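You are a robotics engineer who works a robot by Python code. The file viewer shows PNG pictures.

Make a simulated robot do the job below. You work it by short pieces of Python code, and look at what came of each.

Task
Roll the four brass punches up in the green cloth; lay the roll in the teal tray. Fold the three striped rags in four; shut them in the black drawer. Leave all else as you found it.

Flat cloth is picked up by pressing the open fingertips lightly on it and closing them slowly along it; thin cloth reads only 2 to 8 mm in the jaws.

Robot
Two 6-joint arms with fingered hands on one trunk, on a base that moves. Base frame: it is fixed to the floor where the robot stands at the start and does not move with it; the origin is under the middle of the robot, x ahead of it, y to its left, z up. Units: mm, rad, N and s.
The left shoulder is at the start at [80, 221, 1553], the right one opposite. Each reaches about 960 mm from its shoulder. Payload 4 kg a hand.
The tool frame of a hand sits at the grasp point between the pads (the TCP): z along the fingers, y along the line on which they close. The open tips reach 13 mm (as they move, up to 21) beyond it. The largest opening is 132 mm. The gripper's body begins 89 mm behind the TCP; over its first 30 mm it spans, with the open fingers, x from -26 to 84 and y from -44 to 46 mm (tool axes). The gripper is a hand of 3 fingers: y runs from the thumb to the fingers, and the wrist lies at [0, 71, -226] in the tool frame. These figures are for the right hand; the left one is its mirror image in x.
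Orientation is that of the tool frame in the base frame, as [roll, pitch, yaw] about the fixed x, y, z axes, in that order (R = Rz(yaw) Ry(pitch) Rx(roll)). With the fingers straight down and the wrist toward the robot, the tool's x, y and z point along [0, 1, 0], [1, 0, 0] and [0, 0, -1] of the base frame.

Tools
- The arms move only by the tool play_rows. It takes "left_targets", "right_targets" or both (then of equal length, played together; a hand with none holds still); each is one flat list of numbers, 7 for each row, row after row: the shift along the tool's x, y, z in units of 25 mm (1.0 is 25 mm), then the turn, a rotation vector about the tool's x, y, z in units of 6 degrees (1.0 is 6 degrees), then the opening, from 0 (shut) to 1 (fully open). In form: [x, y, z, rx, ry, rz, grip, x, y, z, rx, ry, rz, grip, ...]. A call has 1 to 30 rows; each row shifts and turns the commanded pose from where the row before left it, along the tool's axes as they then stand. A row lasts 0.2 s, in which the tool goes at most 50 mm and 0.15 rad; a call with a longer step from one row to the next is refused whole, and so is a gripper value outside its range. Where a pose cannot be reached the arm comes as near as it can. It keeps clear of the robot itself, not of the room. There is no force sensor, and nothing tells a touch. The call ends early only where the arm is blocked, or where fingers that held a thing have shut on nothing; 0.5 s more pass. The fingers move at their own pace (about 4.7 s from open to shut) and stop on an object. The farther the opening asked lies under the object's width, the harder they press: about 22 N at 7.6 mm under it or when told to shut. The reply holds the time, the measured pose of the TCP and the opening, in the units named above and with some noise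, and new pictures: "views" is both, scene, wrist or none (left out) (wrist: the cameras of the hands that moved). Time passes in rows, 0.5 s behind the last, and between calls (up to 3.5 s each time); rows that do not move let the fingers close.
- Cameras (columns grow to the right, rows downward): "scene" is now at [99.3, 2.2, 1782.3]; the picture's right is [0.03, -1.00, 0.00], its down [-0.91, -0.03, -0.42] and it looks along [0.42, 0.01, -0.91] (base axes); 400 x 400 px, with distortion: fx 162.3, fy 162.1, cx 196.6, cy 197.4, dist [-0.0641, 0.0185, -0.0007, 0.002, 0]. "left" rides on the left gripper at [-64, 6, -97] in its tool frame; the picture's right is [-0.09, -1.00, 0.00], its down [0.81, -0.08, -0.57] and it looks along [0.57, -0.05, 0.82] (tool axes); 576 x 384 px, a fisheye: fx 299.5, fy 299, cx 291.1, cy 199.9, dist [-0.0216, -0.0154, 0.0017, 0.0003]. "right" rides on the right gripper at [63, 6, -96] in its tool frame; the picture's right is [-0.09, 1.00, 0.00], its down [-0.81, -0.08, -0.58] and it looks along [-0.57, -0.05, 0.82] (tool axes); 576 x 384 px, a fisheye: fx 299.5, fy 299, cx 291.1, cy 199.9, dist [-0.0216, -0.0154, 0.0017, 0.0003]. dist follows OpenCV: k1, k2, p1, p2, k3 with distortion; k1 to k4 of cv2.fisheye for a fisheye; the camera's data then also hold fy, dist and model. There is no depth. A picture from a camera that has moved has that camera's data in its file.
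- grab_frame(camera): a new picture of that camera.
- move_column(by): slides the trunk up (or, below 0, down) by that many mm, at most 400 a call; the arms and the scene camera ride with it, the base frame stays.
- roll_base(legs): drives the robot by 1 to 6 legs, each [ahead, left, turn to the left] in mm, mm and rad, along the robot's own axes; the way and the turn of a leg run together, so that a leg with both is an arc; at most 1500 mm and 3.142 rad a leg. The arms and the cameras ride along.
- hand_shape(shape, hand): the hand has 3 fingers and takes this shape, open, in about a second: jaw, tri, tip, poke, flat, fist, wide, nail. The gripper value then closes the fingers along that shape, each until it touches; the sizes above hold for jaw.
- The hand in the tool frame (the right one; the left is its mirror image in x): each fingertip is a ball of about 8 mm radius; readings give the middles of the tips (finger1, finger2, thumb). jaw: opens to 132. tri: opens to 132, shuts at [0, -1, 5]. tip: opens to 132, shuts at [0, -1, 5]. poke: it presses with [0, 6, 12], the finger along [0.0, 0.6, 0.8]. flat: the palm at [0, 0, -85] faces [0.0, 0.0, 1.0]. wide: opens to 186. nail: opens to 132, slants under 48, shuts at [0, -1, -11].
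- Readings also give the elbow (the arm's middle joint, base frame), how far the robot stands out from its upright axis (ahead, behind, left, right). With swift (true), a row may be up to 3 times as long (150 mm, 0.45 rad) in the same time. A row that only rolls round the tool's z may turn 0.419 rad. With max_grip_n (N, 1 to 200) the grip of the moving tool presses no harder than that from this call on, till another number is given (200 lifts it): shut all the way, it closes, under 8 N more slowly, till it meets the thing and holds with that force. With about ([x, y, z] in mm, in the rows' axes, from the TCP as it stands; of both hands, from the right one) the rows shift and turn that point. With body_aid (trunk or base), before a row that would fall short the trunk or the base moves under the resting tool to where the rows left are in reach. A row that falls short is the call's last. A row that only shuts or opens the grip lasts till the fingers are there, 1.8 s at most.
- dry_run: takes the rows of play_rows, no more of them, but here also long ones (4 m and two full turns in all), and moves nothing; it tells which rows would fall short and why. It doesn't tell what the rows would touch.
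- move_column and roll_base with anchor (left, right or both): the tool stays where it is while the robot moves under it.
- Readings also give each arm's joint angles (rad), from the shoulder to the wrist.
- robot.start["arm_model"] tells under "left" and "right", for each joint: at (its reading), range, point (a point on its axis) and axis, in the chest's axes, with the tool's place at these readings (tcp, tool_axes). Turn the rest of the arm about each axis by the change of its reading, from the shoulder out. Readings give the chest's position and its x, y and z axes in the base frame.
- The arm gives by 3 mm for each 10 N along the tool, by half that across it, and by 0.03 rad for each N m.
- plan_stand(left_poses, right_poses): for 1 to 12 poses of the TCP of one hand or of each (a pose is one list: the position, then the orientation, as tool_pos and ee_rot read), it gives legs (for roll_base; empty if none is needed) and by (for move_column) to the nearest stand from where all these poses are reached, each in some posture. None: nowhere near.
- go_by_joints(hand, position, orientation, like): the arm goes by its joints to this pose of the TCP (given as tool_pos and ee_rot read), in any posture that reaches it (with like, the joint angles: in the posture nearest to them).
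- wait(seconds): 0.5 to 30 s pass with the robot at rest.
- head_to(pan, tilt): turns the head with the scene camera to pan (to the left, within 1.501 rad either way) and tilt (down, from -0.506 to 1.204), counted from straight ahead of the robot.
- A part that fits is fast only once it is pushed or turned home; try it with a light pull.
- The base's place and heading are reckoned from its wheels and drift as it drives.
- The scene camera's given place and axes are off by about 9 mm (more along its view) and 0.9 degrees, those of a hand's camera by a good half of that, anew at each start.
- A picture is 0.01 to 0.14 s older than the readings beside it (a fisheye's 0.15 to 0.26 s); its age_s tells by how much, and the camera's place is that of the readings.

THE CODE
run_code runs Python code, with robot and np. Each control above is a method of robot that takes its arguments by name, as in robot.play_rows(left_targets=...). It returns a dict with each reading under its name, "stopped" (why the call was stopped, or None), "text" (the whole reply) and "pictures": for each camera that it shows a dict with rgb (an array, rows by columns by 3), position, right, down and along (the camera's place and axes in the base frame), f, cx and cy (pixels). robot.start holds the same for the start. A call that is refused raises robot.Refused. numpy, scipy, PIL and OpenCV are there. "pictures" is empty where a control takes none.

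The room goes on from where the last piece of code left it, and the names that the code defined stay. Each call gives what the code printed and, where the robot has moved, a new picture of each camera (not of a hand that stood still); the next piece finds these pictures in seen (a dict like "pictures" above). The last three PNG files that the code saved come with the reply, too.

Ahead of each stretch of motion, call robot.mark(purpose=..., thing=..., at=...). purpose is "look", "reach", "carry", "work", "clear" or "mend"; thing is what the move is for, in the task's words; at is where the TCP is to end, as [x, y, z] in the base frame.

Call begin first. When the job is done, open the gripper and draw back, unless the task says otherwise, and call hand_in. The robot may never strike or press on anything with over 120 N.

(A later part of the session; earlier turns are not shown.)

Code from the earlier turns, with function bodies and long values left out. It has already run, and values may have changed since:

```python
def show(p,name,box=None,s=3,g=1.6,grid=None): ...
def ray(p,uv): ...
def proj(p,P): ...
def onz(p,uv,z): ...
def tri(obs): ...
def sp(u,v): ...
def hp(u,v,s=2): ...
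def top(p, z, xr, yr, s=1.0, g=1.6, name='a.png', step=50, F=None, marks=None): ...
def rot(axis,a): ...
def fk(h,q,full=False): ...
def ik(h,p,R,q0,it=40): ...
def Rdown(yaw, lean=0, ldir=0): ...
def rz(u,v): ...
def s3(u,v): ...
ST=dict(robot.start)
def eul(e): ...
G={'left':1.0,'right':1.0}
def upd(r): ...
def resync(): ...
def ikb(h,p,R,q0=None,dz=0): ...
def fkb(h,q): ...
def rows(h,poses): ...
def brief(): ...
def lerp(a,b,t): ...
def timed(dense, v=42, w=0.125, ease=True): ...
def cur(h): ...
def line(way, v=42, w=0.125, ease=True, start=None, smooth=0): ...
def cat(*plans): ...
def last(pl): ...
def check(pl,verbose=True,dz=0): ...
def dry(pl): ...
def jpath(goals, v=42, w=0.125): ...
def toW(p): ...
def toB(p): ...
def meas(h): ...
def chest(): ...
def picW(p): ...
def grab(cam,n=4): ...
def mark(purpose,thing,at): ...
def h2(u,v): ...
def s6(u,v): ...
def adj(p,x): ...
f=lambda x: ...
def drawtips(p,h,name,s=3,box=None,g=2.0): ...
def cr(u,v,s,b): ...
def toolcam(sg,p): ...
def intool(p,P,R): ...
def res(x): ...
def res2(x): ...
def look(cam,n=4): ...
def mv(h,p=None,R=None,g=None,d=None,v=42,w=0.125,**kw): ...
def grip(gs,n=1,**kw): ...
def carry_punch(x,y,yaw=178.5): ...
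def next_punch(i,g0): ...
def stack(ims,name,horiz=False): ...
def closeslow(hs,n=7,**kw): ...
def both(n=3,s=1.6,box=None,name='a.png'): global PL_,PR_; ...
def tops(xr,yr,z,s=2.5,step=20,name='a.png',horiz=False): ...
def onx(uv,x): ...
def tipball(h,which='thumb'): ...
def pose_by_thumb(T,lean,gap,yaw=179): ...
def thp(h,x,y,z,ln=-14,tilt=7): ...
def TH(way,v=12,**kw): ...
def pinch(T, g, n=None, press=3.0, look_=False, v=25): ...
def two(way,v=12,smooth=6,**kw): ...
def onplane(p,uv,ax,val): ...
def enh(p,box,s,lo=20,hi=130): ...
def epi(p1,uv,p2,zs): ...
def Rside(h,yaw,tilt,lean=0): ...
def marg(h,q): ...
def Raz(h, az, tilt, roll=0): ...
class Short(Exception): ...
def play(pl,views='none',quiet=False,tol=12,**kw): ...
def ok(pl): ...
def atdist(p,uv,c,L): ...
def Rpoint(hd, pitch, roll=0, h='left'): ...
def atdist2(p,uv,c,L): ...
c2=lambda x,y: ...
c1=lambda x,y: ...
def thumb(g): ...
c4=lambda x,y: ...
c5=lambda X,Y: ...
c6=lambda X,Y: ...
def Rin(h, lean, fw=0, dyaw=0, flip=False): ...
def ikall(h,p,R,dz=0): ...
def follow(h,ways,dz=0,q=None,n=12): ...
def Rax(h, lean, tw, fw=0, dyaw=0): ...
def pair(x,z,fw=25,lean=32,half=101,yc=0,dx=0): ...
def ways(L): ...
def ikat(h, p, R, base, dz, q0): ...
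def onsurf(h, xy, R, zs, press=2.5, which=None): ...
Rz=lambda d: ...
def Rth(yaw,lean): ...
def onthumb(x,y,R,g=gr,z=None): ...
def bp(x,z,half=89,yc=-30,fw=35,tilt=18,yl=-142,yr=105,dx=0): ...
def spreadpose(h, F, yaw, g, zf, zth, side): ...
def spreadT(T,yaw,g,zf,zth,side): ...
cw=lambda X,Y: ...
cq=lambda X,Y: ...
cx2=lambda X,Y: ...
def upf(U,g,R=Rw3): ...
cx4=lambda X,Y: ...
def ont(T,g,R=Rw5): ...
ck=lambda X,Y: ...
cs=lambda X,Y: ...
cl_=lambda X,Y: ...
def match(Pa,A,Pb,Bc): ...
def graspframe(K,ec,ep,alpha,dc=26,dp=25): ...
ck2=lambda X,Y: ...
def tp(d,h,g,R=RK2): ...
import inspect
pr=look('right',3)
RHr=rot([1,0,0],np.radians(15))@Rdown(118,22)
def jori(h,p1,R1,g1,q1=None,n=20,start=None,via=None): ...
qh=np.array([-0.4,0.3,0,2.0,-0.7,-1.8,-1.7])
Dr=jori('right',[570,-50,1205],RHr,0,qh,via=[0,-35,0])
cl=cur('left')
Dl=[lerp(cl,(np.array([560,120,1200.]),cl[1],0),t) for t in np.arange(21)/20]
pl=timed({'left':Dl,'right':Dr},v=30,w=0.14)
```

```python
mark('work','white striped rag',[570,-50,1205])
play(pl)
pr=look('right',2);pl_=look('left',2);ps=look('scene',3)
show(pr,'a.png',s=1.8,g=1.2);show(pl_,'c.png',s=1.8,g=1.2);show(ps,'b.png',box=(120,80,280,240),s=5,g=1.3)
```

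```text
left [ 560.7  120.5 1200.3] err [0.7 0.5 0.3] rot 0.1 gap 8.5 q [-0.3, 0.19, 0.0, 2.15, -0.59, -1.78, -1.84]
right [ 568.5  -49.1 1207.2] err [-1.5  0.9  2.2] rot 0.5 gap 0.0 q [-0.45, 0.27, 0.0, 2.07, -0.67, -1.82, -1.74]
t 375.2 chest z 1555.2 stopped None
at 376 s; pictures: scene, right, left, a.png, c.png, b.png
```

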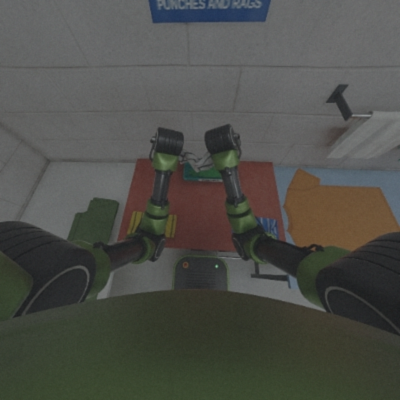

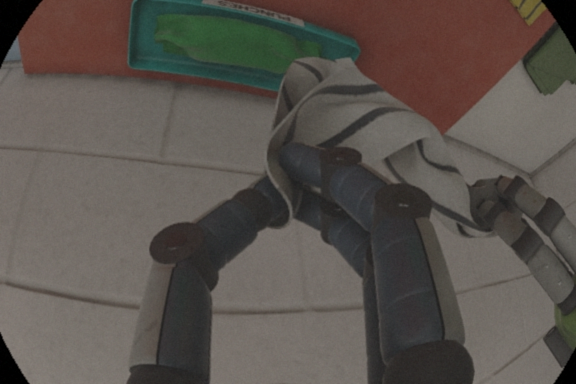

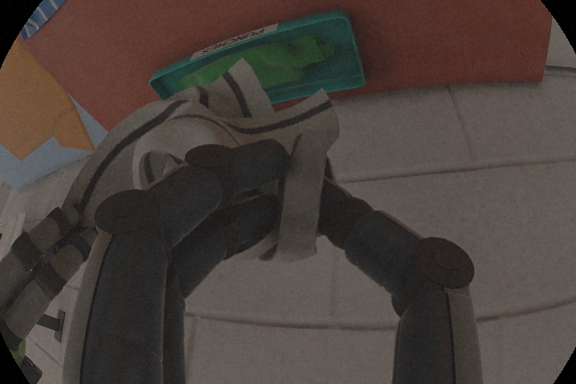

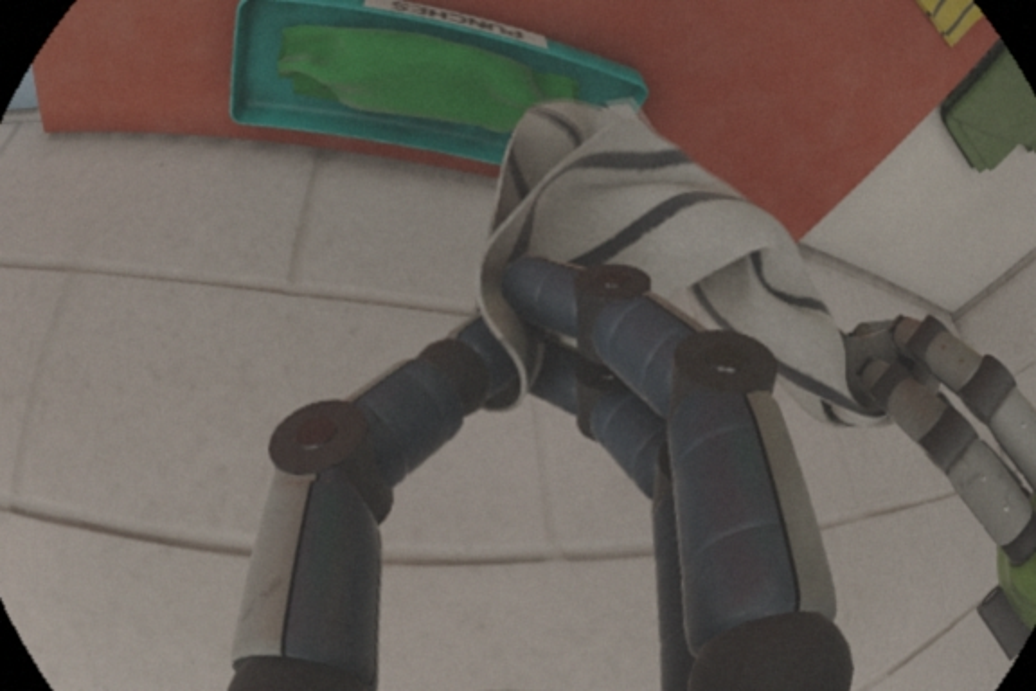

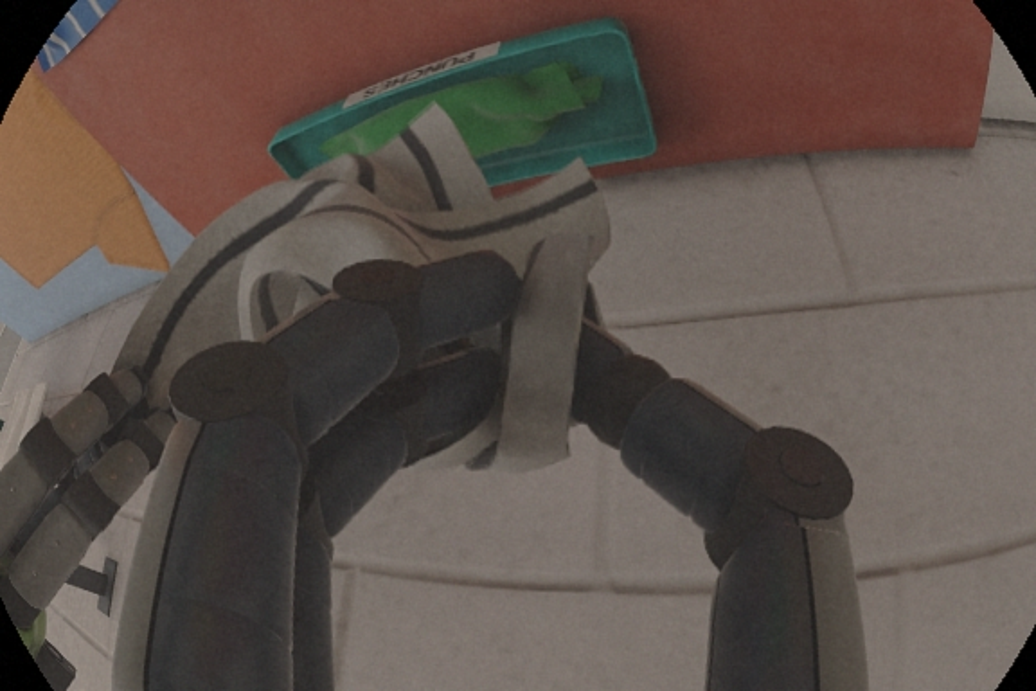

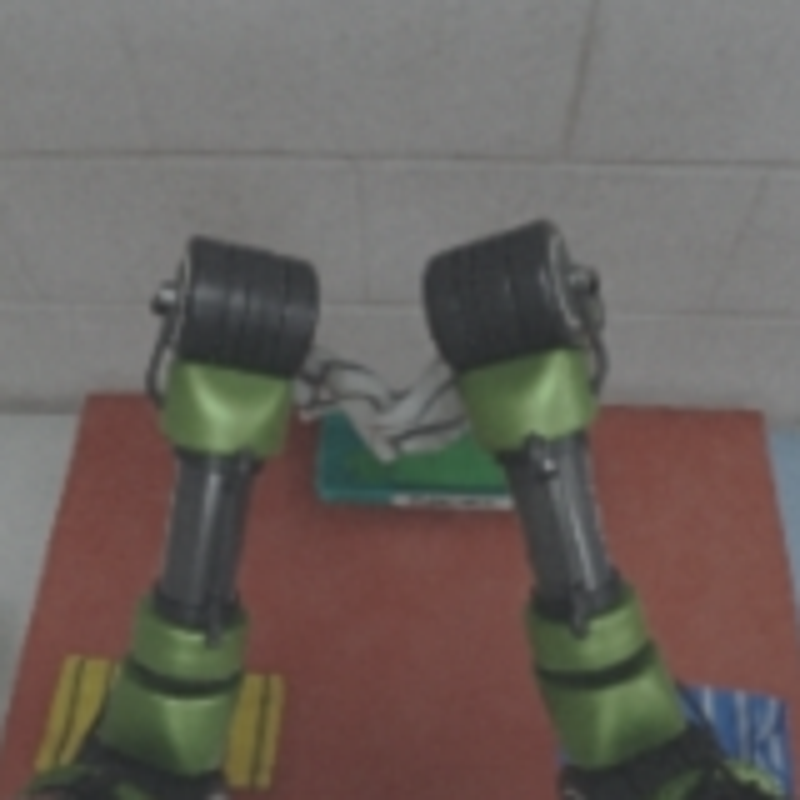

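```python
cl=cur('left')
p1=np.array([556,135,1208.])
P0=[(cl[0],cl[1],.2),(cl[0],cl[1],.2)]
pa={'left':[(cl[0]+(p1-cl[0])*t,cl[1],g) for t,g in zip([0,0,.1,.25,.45,.7,1],[.05,.1,.15,.2,.25,.3,.35])]}
RL=Rpoint(-27,18,0,'left')
D=jori('left',[478,0,1005],RL,0.5,np.array([-0.8,-0.2,0,1.6,-1.4,-1.1,-0.1]),start=last(pa)['left'],via=[-35,50,0])
pb=timed({'left':D},v=36,w=0.135)
pl=cat(pa,pb)
print([np.round(p[0]).tolist() for p in pl['left'][::2]])
mark('reach','white striped rag',[478,0,1005])
if check(pl) and ok(pl): play(pl)
pr=look('right',2);pl_=look('left',2);ps=look('scene',3)
show(pr,'a.png',s=1.8,g=1.2);show(pl_,'c.png',s=1.8,g=1.2);show(ps,'b.png',box=(120,80,280,240),s=5,g=1.3)
```

```text
[[560.0, 120.0, 1200.0], [560.0, 122.0, 1201.0], [558.0, 127.0, 1204.0], [556.0, 135.0, 1208.0], [524.0, 140.0, 1174.0], [490.0, 128.0, 1124.0], [473.0, 91.0, 1074.0], [472.0, 41.0, 1032.0], [478.0, 0.0, 1005.0]]
check left 17 rows margin 0.22 jump 0.26 bad [] qend [-0.83, -0.28, 0.0, 1.64, -1.42, -1.05, -0.09]
left [ 478.2    0.2 1005.3] err [0.2 0.2 0.3] rot 0.2 gap 65.2 q [-0.83, -0.29, 0.0, 1.65, -1.41, -1.05, -0.1]
right [ 568.6  -49.  1206.7] err [-1.4  1.   1.7] rot 0.5 gap 0.0 q [-0.45, 0.27, 0.0, 2.06, -0.67, -1.82, -1.74]
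t 380.7 chest z 1555.2 stopped None
at 384 s; pictures: scene, left, a.png, c.png, b.png
```

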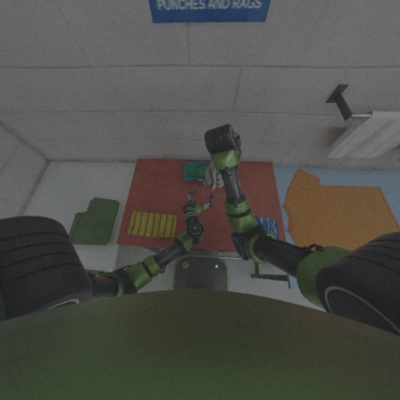

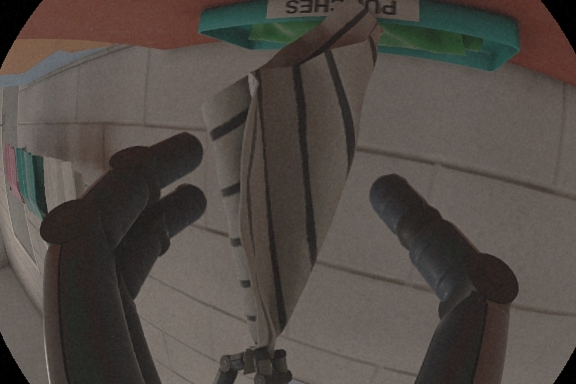

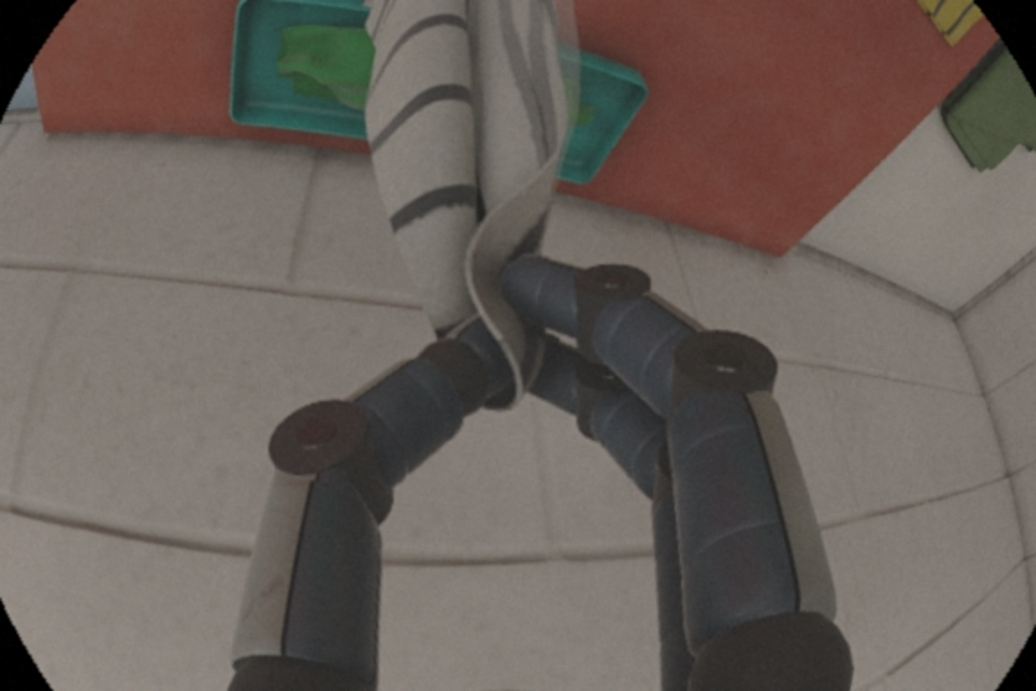

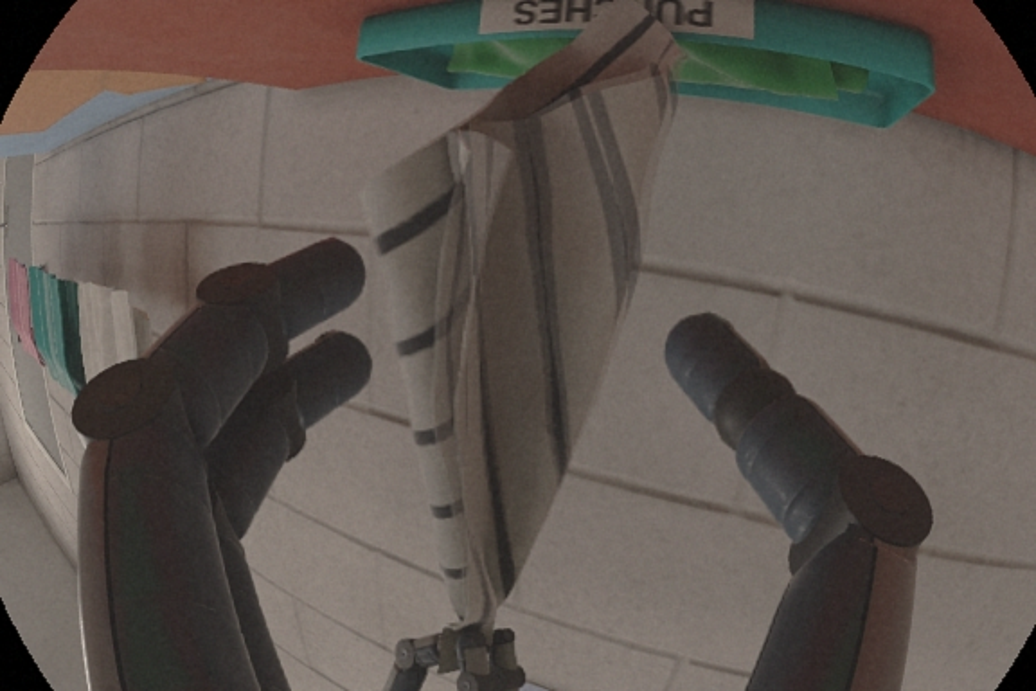

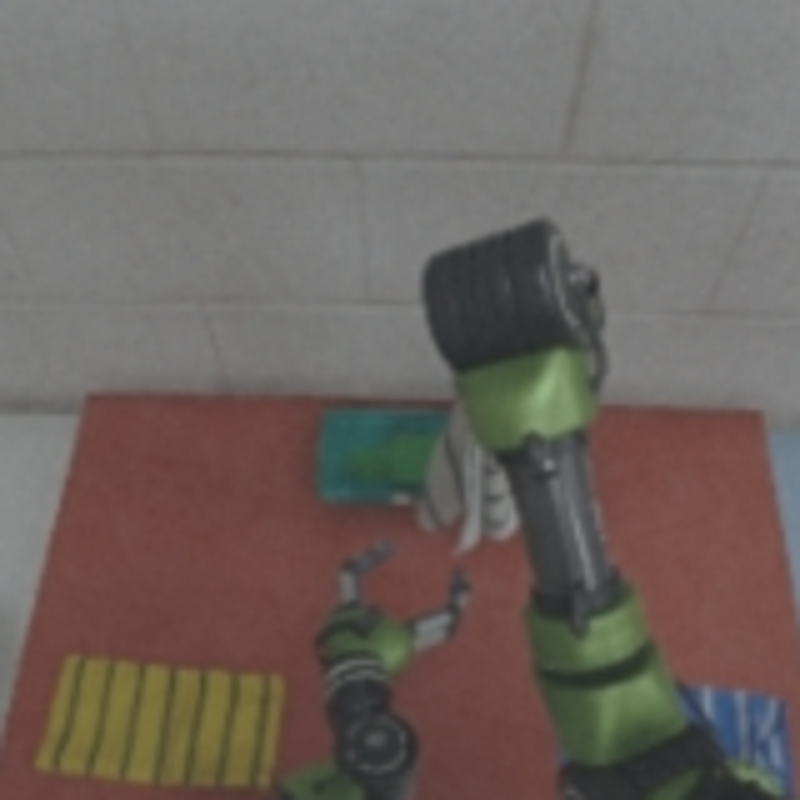

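```python
for i in range(6): grab('left',1)
pL=look('left',2);pR=look('right',2);pS=look('scene',4)
enh(pL,(170,0,400,384),3,20,140).save('a.png');enh(pS,(190,150,240,200),16,40,170).save('b.png');enh(pR,(170,0,360,240),4,20,150).save('c.png')
```

```text
at 384 s; pictures: a.png, b.png, c.png
```

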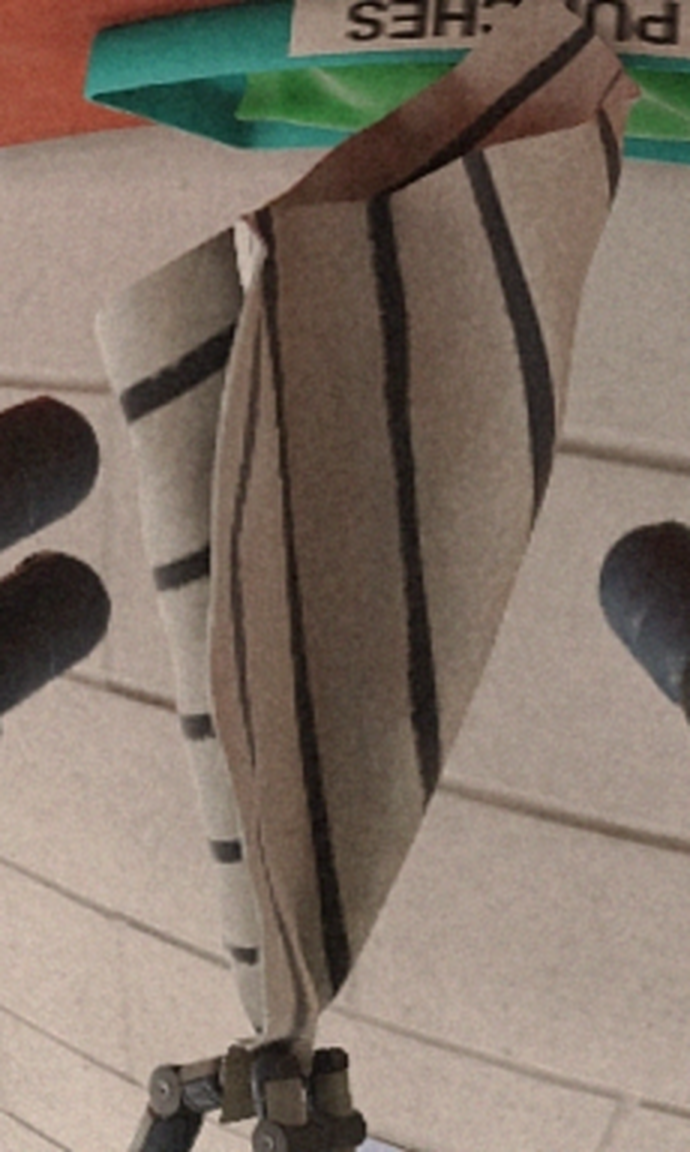

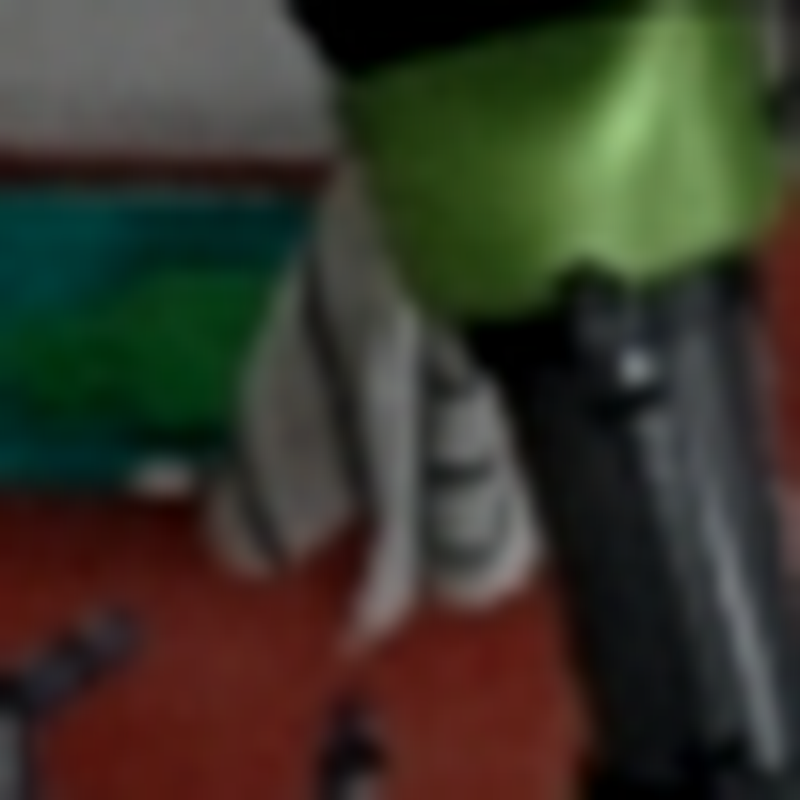

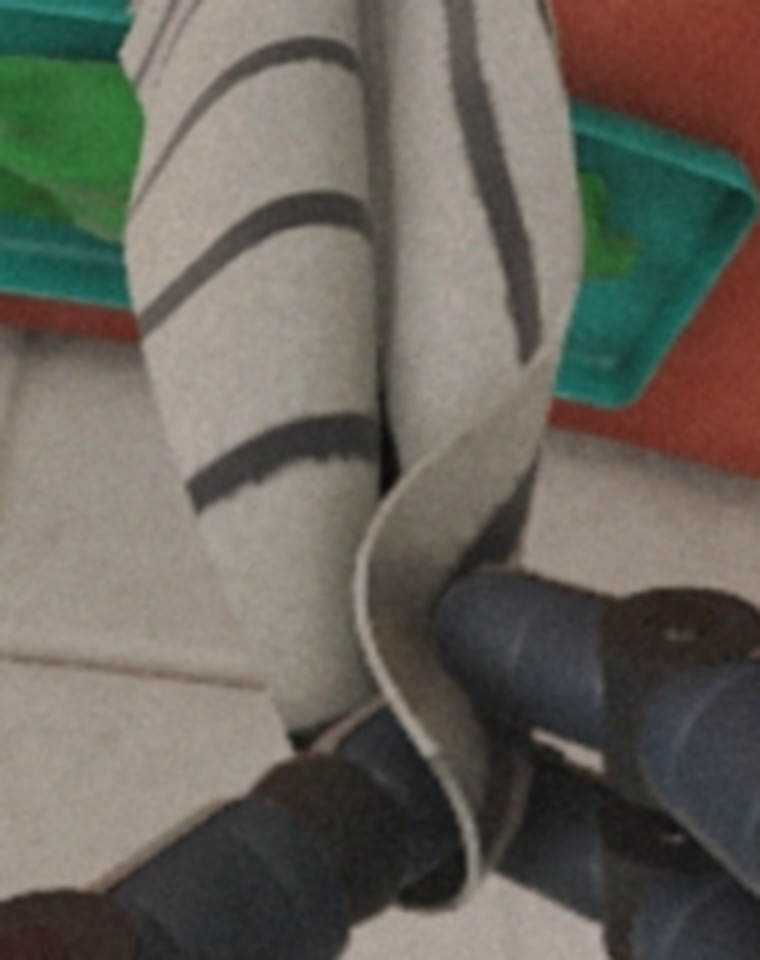

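```python
print(pL['position'],pS['position'])
for uv in [(249,74),(252,73),(256,82),(252,95)]:
    print(uv,tri([(pL,uv),(pS,(211.4,190.3))]))
# edge curve of flap in left view, and in the scene
A=[(250,75),(252,95),(247,120),(242,160),(240,210),(244,250)]
Bc=[(211.4,190.3),(215.3,187),(215.6,180),(215.6,170)]
match(pL,A,pS,Bc)
print('hem/other edge');
match(pL,[(258,70),(296,67),(328,51),(372,38)],pS,[(211.4,190.3),(213,185.5),(212.5,181.5),(208,185.5),(204,185)])
print(proj(pS,[meas('left')[0]+meas('left')[1]@np.array(t) for t in ST['left_fingertips']]))
enh(pL,(225,50,300,130),12,20,150).save('a.png')
```

```text
[379.1  46.2 976.3] [ 109.5    3.1 1769.6]
(249, 74) (array([519.2, -45.9, 956.2]), [1.4, 1.4])
(252, 73) (array([520.2, -45.4, 955.3]), [0.7, 0.7])
(256, 82) (array([519. , -43.7, 960.1]), [1.2, 1.2])
(252, 95) (array([515.2, -43.2, 967.7]), [1.3, 1.3])
[250  75] 0.0 [528.8 -53.1 955. ]
[252  95] 0.2 [553.5 -66.6 965.6]
[247 120] 0.2 [547.6 -65.3 983. ]
[242 160] 0.2 [ 541.8  -63.3 1009.5]
[240 210] 0.2 [ 538.8  -61.1 1043.1]
[244 250] 0.0 [ 542.1  -58.7 1074.1]
hem/other edge
[258  70] 0.1 [525.9 -46.2 952.4]
[296  67] 0.0 [582.3 -48.8 940.9]
[328  51] 0.0 [564.  -18.7 932.2]
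[372  38] 5.3 [575.5   2.  917.3]
[[210.4 197.2]
 [211.3 194.3]
 [196.5 189.1]]
at 384 s; pictures: a.png
```

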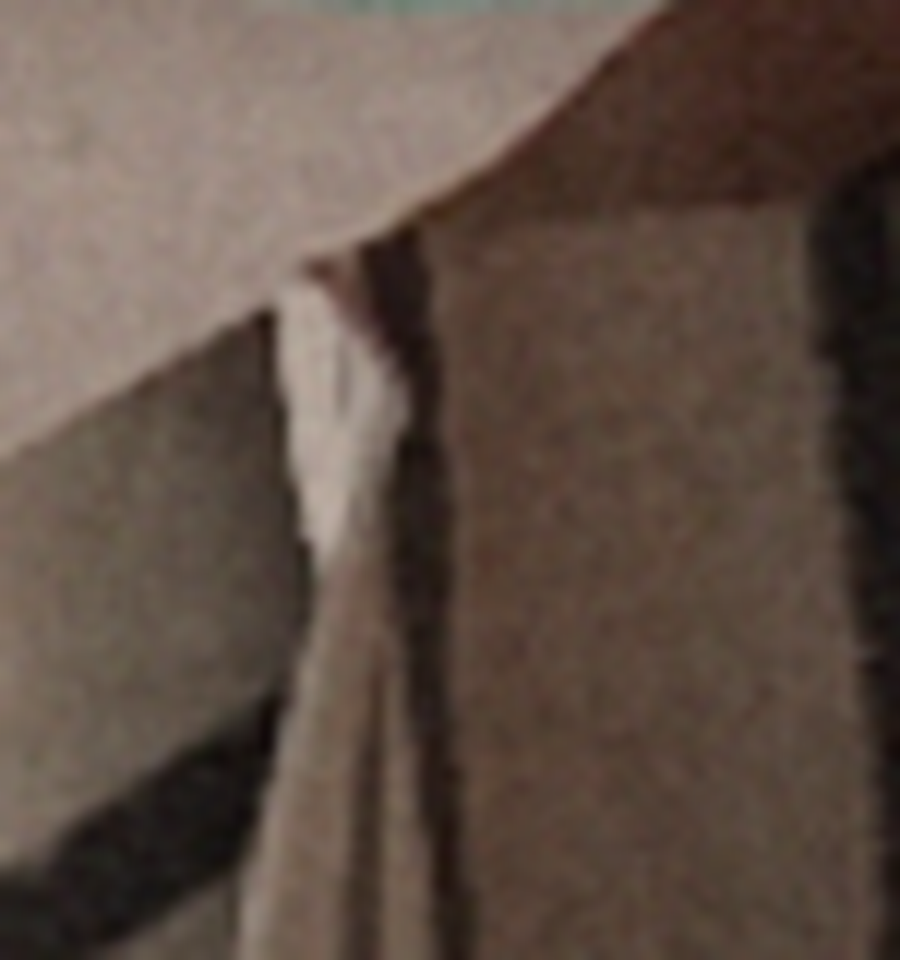

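```python
RA=Rpoint(-30,-12,0,'left')
print(follow('left',[([500,-33,976],RA),([545,-58,985],RA)]))
p=np.array([500,-33,976.]);print('wrist',p+RA@[0,71,-226],'cam',p+RA@[-64,6,-97])
pl=line({'left':[(p,RA,0.32)]},v=20,w=0.11)
mark('reach','white striped rag',p)
if check(pl) and ok(pl): play(pl)
pL2=look('left',2);pS2=look('scene',4)
show(pL2,'a.png',s=2,g=1.5);enh(pS2,(190,160,240,210),16,40,170).save('b.png')
```

```text
([(0, 0.74), (0, 0.64)], [-0.8, 0.2, 0.0, 0.7, -2.1, -1.2, 1.0], np.float64(1.2))
wrist [273.1  16.  929. ] cam [426.4   2.6 893.2]
check left 6 rows margin 0.74 jump 0.21 bad [] qend [-0.82, 0.03, 0.0, 0.82, -2.08, -1.27, 0.98]
left [499.9 -32.6 976.7] err [-0.1  0.4  0.7] rot 0.0 gap 42.8 q [-0.83, 0.02, 0.0, 0.84, -2.08, -1.27, 0.97]
right [ 568.5  -49.1 1206.7] err [-1.5  0.9  1.7] rot 0.5 gap 0.0 q [-0.45, 0.27, 0.0, 2.07, -0.67, -1.82, -1.74]
t 385.7 chest z 1555.2 stopped None
at 386 s; pictures: scene, left, a.png, b.png
```

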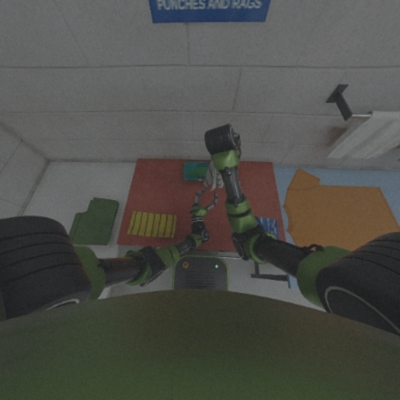

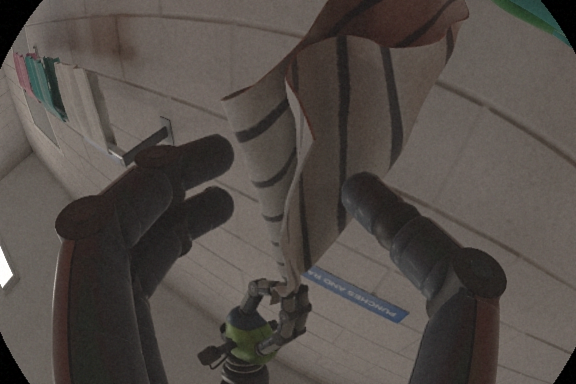

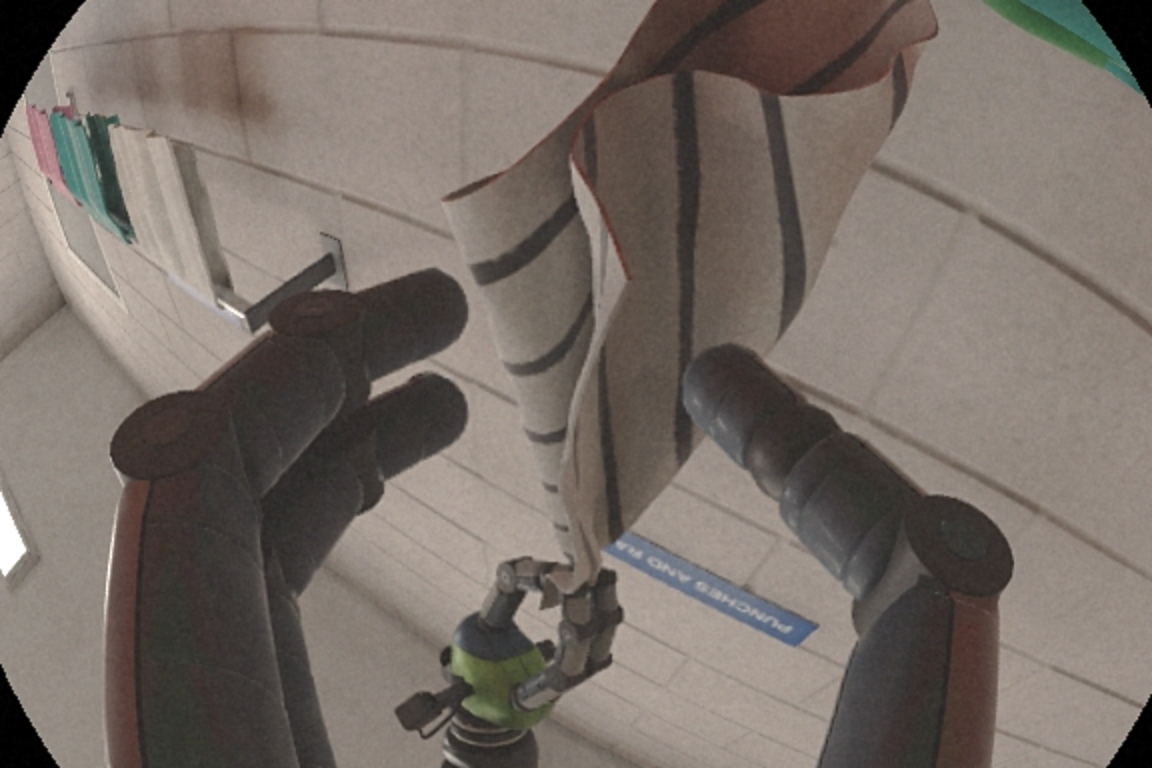

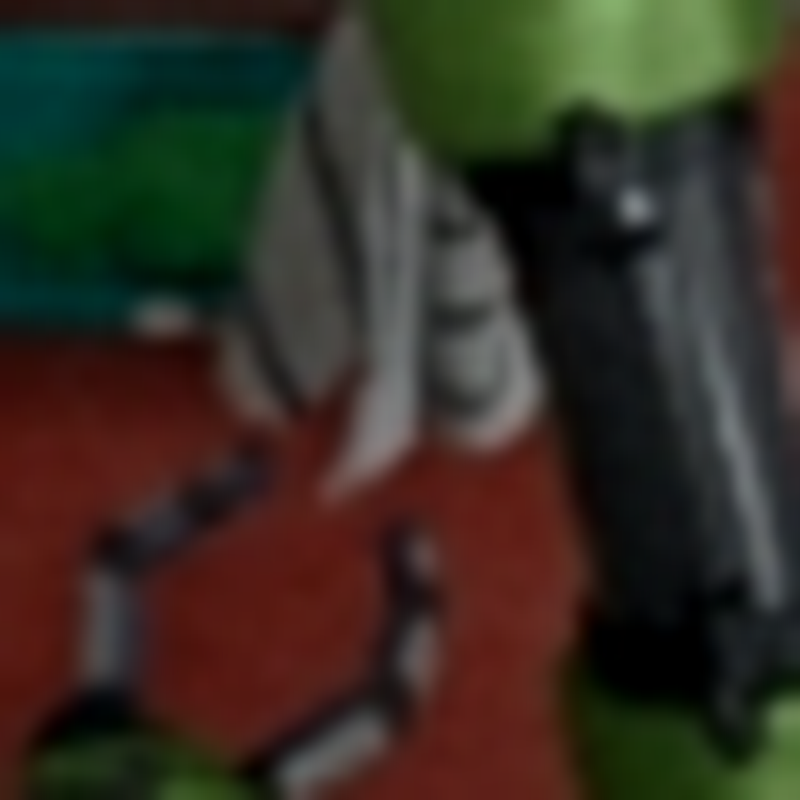

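```python
pL3=look('left',1)
print(tri([(pL2,(314.5,139)),(pS2,(210.3,191))]),tri([(pL2,(314.5,139)),(pL,(258.5,83))]))
print('stripe ends',tri([(pL2,(295,56)),(pL,(258,70))]),tri([(pL2,(342,36)),(pL,(296,66))]),tri([(pL2,(385,46)),(pL,(328,51))]))
print('bend',tri([(pL2,(286,79)),(pL,(248,74))]))
print('edge');match(pL2,[(306,157),(298,180),(287,205),(282,235)],pL,[(258.5,83),(256,95),(250,108),(245,130),(242,160),(240,210),(244,250)])
print('edge/scene');match(pL2,[(306,157),(298,180),(287,205),(282,235)],pS2,[(210.3,191),(215.6,187.5),(216,180),(215.6,170)])
print('other lobe',tri([(pL2,(222,99)),(pL,(202,106))]),tri([(pL2,(222,99)),(pS2,(220,188))]))
enh(pL3,(260,30,360,260),5,20,150).save('a.png')
```

```text
(array([514.7, -35.2, 961.2]), [3.8, 3.8]) (array([512.9, -33.5, 961.2]), [2.9, 2.9])
stripe ends (array([556.8, -65.5, 947.5]), [0.1, 0.1]) (array([589.2, -53.5, 939. ]), [1.2, 1.2]) (array([568.9, -23. , 931.6]), [2.5, 2.5])
bend (array([538.4, -60.1, 952.9]), [0.9, 0.9])
edge
[306 157] 1.1 [504.3 -30.2 962.4]
[298 180] 0.0 [497.5 -27.8 966.9]
[287 205] 0.0 [494.7 -29.4 978.3]
[282 235] 0.0 [489.6 -27.6 989.7]
edge/scene
[306 157] 0.0 [ 584.8  -63.7 1030.9]
[298 180] 0.2 [ 573.6  -62.4 1044.4]
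[287 205] 0.1 [ 559.6  -61.6 1058.3]
[282 235] 0.1 [ 551.   -58.9 1083.5]
other lobe (array([537.5, -97.4, 974.7]), [0.2, 0.2]) (array([529.7, -91.3, 969.4]), [0.7, 0.7])
at 386 s; pictures: a.png
```

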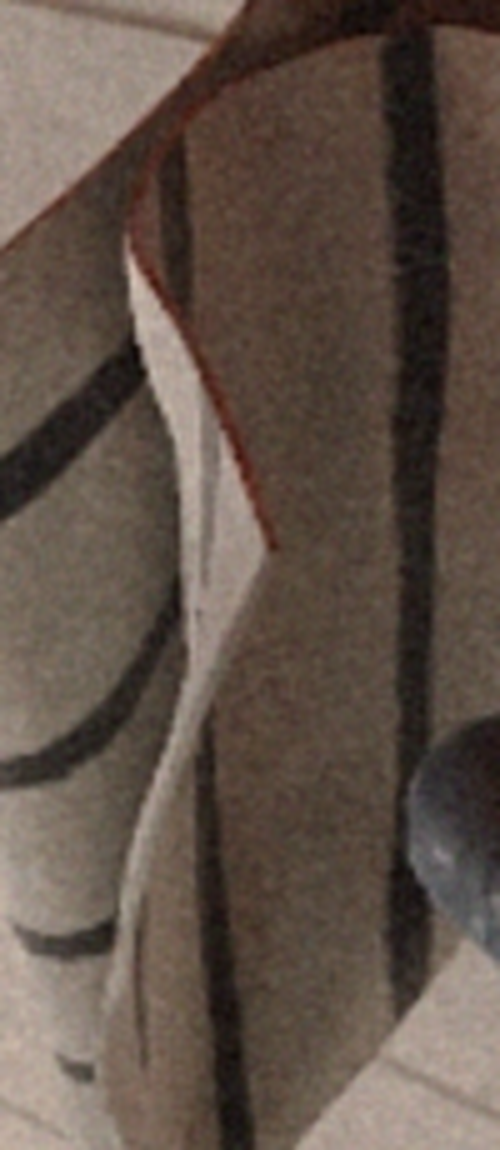

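```python
RA2=Rpoint(-37,-14,0,'left')
c=np.array([535.,-56.5,980]);p=c-RA2@[0,0,5]
print(p,'wrist',p+RA2@[0,71,-226],'cam',p+RA2@[-64,6,-97])
pl=line({'left':[(p,RA2,0.28)]},v=10,w=0.05)
mark('reach','white striped rag',p)
if check(pl) and ok(pl): play(pl)
pL4=look('left',2);pS4=look('scene',4)
show(pL4,'a.png',s=2,g=1.5);enh(pS4,(190,160,240,210),16,40,170).save('b.png')
```

```text
[531.1 -53.6 978.8] wrist [313.3  21.7 924.1] cam [464.7 -11.  893.2]
check left 5 rows margin 0.56 jump 0.06 bad [] qend [-0.71, 0.14, 0.0, 0.66, -2.3, -1.19, 1.15]
left [531.2 -53.  979.1] err [0.  0.6 0.3] rot 0.2 gap 38.1 q [-0.72, 0.13, 0.0, 0.69, -2.29, -1.18, 1.14]
right [ 568.6  -49.3 1206.6] err [-1.4  0.7  1.6] rot 0.5 gap 0.0 q [-0.45, 0.27, 0.0, 2.07, -0.67, -1.82, -1.74]
t 387.1 chest z 1555.2 stopped None
at 387 s; pictures: scene, left, a.png, b.png
```

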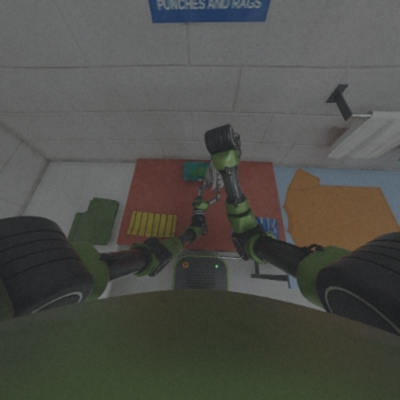

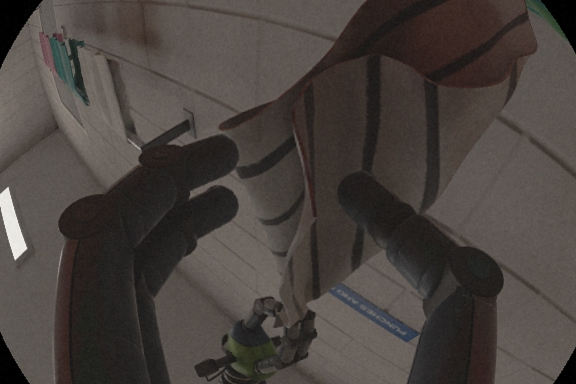

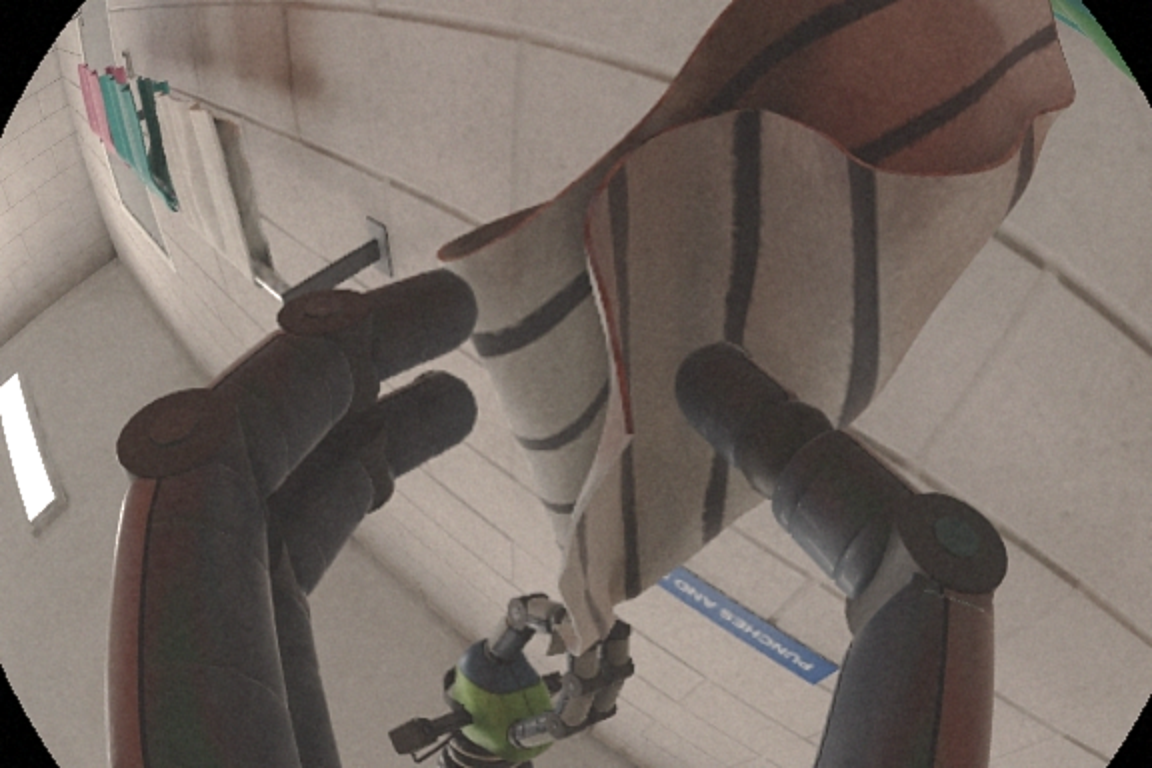

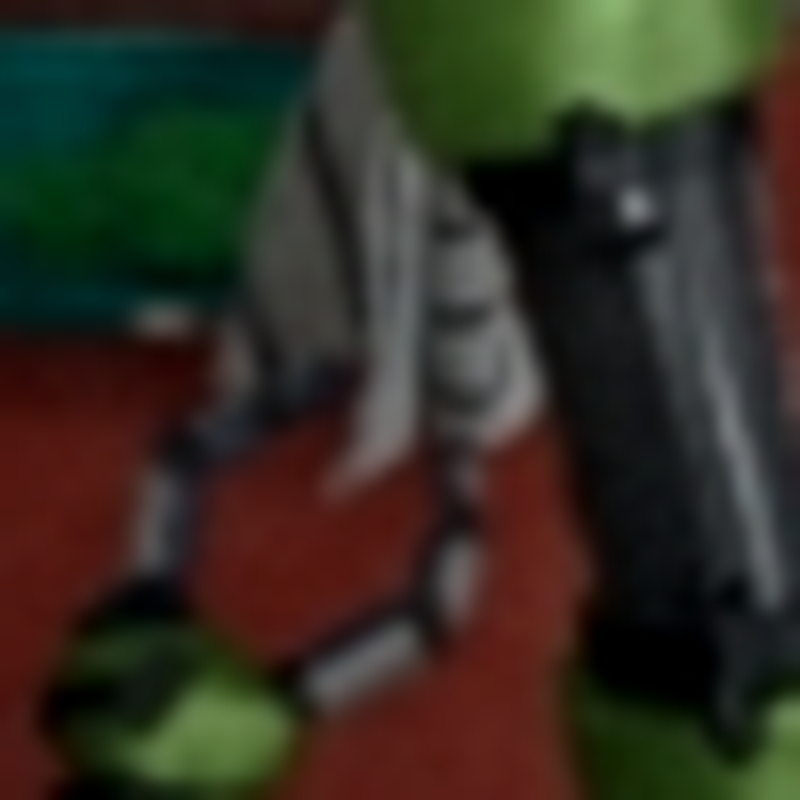

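```python
K3=tri([(pL2,(314.5,139)),(pL4,(315.5,217.5))]);print(K3)
p,R=meas('left');T=lambda X:R.T@(np.array(X)-p)
print('corner in tool',T(K3[0]))
X=tri([(pL2,(295,56)),(pL4,(309,81))]);print(X,T(X[0]))
print('edge')
match(pL4,[(305,230),(296,243),(288,257),(282,280)],pL2,[(314.5,139),(306,157),(298,180),(287,205),(282,235),(281,260)])
for uv in [(305,230),(296,243),(288,257),(282,280)]:
    d=ray(pL4,[uv])[0];o=pL4['position']
    # where x follows the straight edge
    K=K3[0];s=(K[0]+.22*(o[2]-K[2])-o[0])/(d[0]-.22*d[2]);print(uv,o+s*d,T(o+s*d))
```

```text
(array([513.4, -30.9, 959.8]), [0.2, 0.2])
corner in tool [-12.1  -7.  -31.3]
(array([557. , -65.9, 947.5]), [0.2, 0.2]) [-37.5  -5.1  20. ]
edge
[305 230] 0.0 [ 539.4  -46.5 1008. ]
[296 243] 0.0 [ 590.1  -77.5 1110.4]
[288 257] 0.3 [ 532.1  -48.4 1025.6]
[282 280] 0.0 [ 516.8  -40.9 1017.6]
(305, 230) [516.1 -34.7 972.1] [ -1.3  -5.5 -24. ]
(296, 243) [519.6 -38.9 988. ] [ 12.9  -4.3 -15. ]
(288, 257) [ 524.6  -44.4 1011.1] [33.5 -3.  -2.4]
(282, 280) [ 536.7  -53.3 1066. ] [83.2 -3.2 25.4]
at 387 s; pictures: none, as the robot has not moved
```

```python
c=cur('left');n=8
P=[(c[0]+c[1]@np.array([0,-3.5,-1])*(i+1)/n,c[1],0.28*(1-(i+1)/n)) for i in range(n)];P+=[P[-1]]
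play({'left':P})
print(ST['left_fingertips'])
pL5=look('left',2);show(pL5,'a.png',s=2,g=1.5)
```

```text
left [532.  -50.4 978.8] err [-0.4 -0.2  0.3] rot 0.2 gap 0.0 q [-0.71, 0.12, 0.0, 0.69, -2.3, -1.18, 1.14]
right [ 568.5  -49.2 1206.6] err [-1.5  0.8  1.6] rot 0.5 gap 0.0 q [-0.45, 0.27, 0.0, 2.07, -0.67, -1.82, -1.74]
t 391.0 chest z 1555.2 stopped None
[[-11.3, 1.5, 3.7], [12.2, 1.2, 4.0], [-0.3, -8.1, 3.3]]
at 391 s; pictures: scene, left, a.png
```

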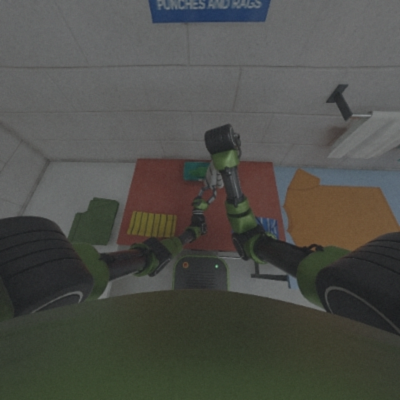

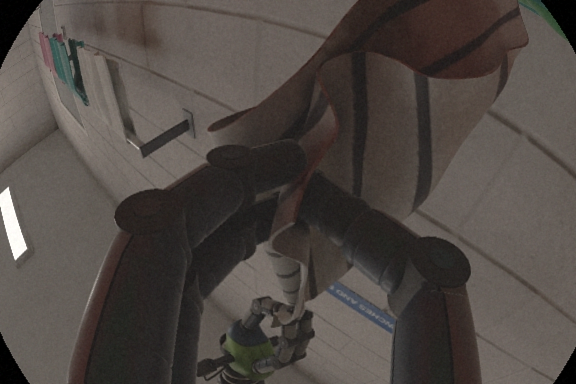

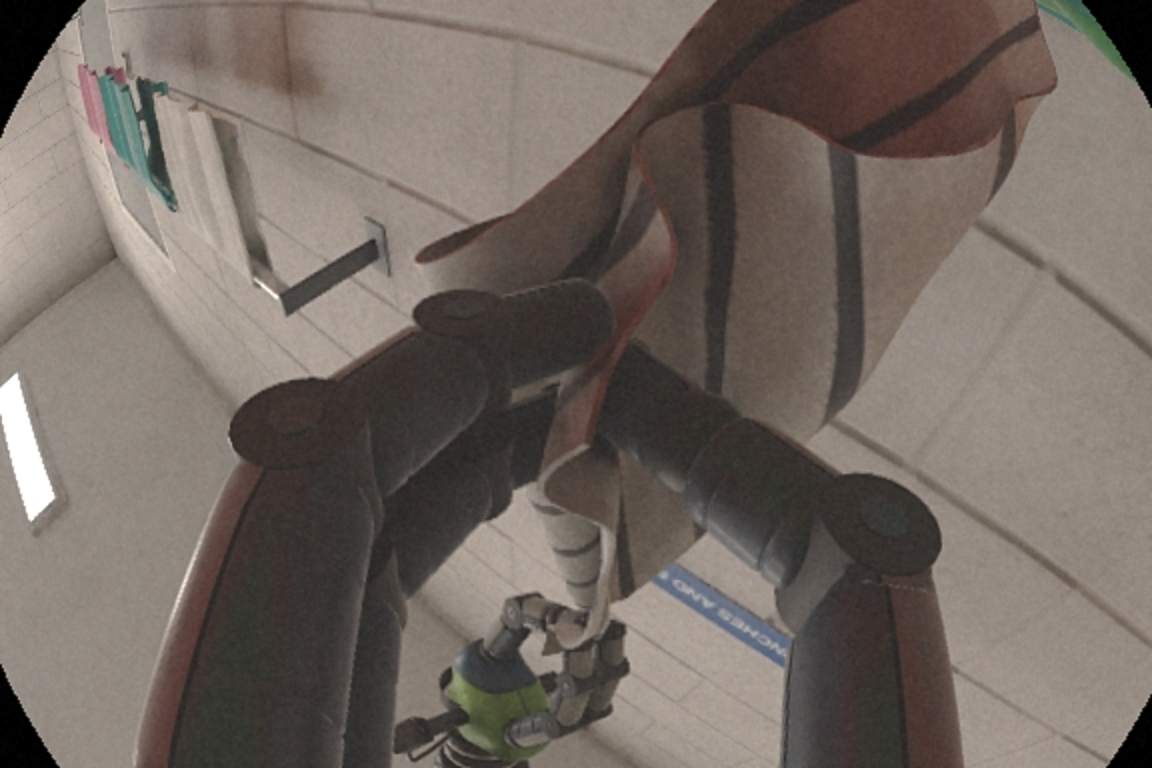

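```python
def ballc(h):
    p,R=meas(h);return p+R@np.mean(ST[h+'_fingertips'],axis=0)
print(np.linalg.norm(ballc('left')-ballc('right')))
W_=[(450,1150),(437,1112),(365,1038),(270,966),(345,908),(391,876)]
for fw in (-10,0,10,25):
  for lean in (32,42):
    out=[]
    for h in G:
        wl=[pair(x,z,fw,lean,113)[h] for x,z in W_]
        sols=ikall(h,wl[0][0],wl[0][1])
        for q in sols:
            m=[];qq=q
            for w in wl:
                qq,e=ikb(h,w[0],w[1],qq);m.append(round(float(marg(h,qq)),2) if e<1 else -round(e))
            print(fw,lean,h,np.round(q,1).tolist(),m,np.round(qq,1).tolist())
print(np.round(ST['left_joint angles'],2),np.round(ST['right_joint angles'],2))
```

```text
225.0350825526542
-10 32 right [0.2, 0.1, 0.0, 1.9, -1.8, 1.9, -1.0] [0.09, 0.11, 0.12, 0.11, 0.23, 0.3] [0.2, -0.0, 0.0, 1.2, -2.0, 1.7, -1.8]
-10 32 right [0.2, 0.1, 0.0, 1.9, 1.4, -1.9, 2.1] [0.09, 0.11, 0.12, 0.11, 0.23, 0.3] [0.2, -0.0, 0.0, 1.2, 1.2, -1.7, 1.3]
-10 42 right [0.2, 0.1, 0.0, 1.8, -1.6, 1.9, -1.1] [0.13, 0.13, 0.1, 0.02, 0.15, 0.22] [0.3, 0.1, 0.0, 1.1, -1.8, 1.8, -1.9]
-10 42 right [0.2, 0.1, 0.0, 1.8, 1.5, -1.9, 2.1] [0.14, 0.13, 0.1, 0.02, 0.15, 0.22] [0.3, 0.1, 0.0, 1.1, 1.3, -1.8, 1.2]
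0 32 right [0.2, 0.0, 0.0, 2.0, 1.4, -1.9, 2.0] [0.12, 0.14, 0.15, 0.13, 0.26, 0.33] [0.2, -0.1, 0.0, 1.3, 1.2, -1.7, 1.2]
0 32 right [0.2, 0.0, 0.0, 2.0, -1.8, 1.9, -1.2] [0.12, 0.14, 0.15, 0.13, 0.26, 0.33] [0.2, -0.1, 0.0, 1.3, -1.9, 1.7, -2.0]
0 42 right [0.3, 0.0, 0.0, 1.9, -1.6, 1.9, -1.2] [0.14, 0.14, 0.1, 0.01, 0.15, 0.23] [0.3, -0.0, 0.0, 1.1, -1.8, 1.8, -2.1]
0 42 right [0.3, 0.0, 0.0, 1.9, 1.5, -1.9, 1.9] [0.14, 0.14, 0.1, 0.01, 0.15, 0.23] [0.3, -0.0, 0.0, 1.1, 1.3, -1.8, 1.1]
10 32 right [0.2, -0.0, 0.0, 2.1, 1.4, -1.8, 1.8] [0.16, 0.18, 0.19, 0.14, 0.29, 0.36] [0.3, -0.1, 0.0, 1.4, 1.2, -1.6, 1.0]
10 32 right [0.2, -0.0, 0.0, 2.1, -1.8, 1.8, -1.3] [0.16, 0.18, 0.19, 0.14, 0.29, 0.36] [0.3, -0.1, 0.0, 1.4, -1.9, 1.6, -2.1]
10 42 right [0.3, -0.0, 0.0, 2.0, -1.6, 1.9, -1.4] [0.15, 0.15, 0.1, -5, 0.15, 0.23] [0.3, -0.1, 0.0, 1.2, -1.8, 1.8, -2.2]
10 42 right [0.3, -0.0, 0.0, 2.0, 1.5, -1.9, 1.7] [0.15, 0.15, 0.1, -4, 0.15, 0.23] [0.3, -0.1, 0.0, 1.2, 1.3, -1.8, 0.9]
25 32 left [-0.2, -0.1, 0.0, 2.4, -0.2, -1.8, -1.5] [0.19, 0.24, 0.27, 0.37, 0.63, 0.77] [-0.2, -0.4, 0.0, 1.7, -0.3, -1.0, -1.2]
25 32 right [0.2, -0.1, 0.0, 2.1, -1.8, 1.8, -1.6] [0.23, 0.24, 0.24, 0.13, 0.32, 0.4] [0.3, -0.2, 0.0, 1.4, -1.9, 1.6, -2.4]
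25 32 right [0.2, -0.1, 0.0, 2.1, 1.4, -1.8, 1.5] [0.23, 0.24, 0.24, 0.13, 0.33, 0.4] [0.3, -0.2, 0.0, 1.4, 1.2, -1.6, 0.7]
25 42 left [-0.0, -0.2, 0.0, 2.3, 0.0, -1.7, -1.5] [0.22, 0.27, 0.31, 0.39, 0.64, 0.78] [-0.1, -0.4, 0.0, 1.7, 0.0, -0.9, -1.5]
25 42 right [0.3, -0.1, 0.0, 2.0, -1.6, 1.8, -1.7] [0.17, 0.16, 0.1, -20, 0.15, 0.23] [0.4, -0.1, 0.0, 1.2, -1.8, 1.8, -2.5]
25 42 right [0.3, -0.1, 0.0, 2.0, 1.5, -1.8, 1.5] [0.17, 0.16, 0.1, -19, 0.15, 0.23] [0.4, -0.1, 0.0, 1.2, 1.3, -1.8, 0.6]
[-0.7  0.1  0.   0.7 -2.3 -1.2  1.1] [-0.5  0.3  0.   2.1 -0.7 -1.8 -1.7]
at 391 s; pictures: none, as the robot has not moved
```

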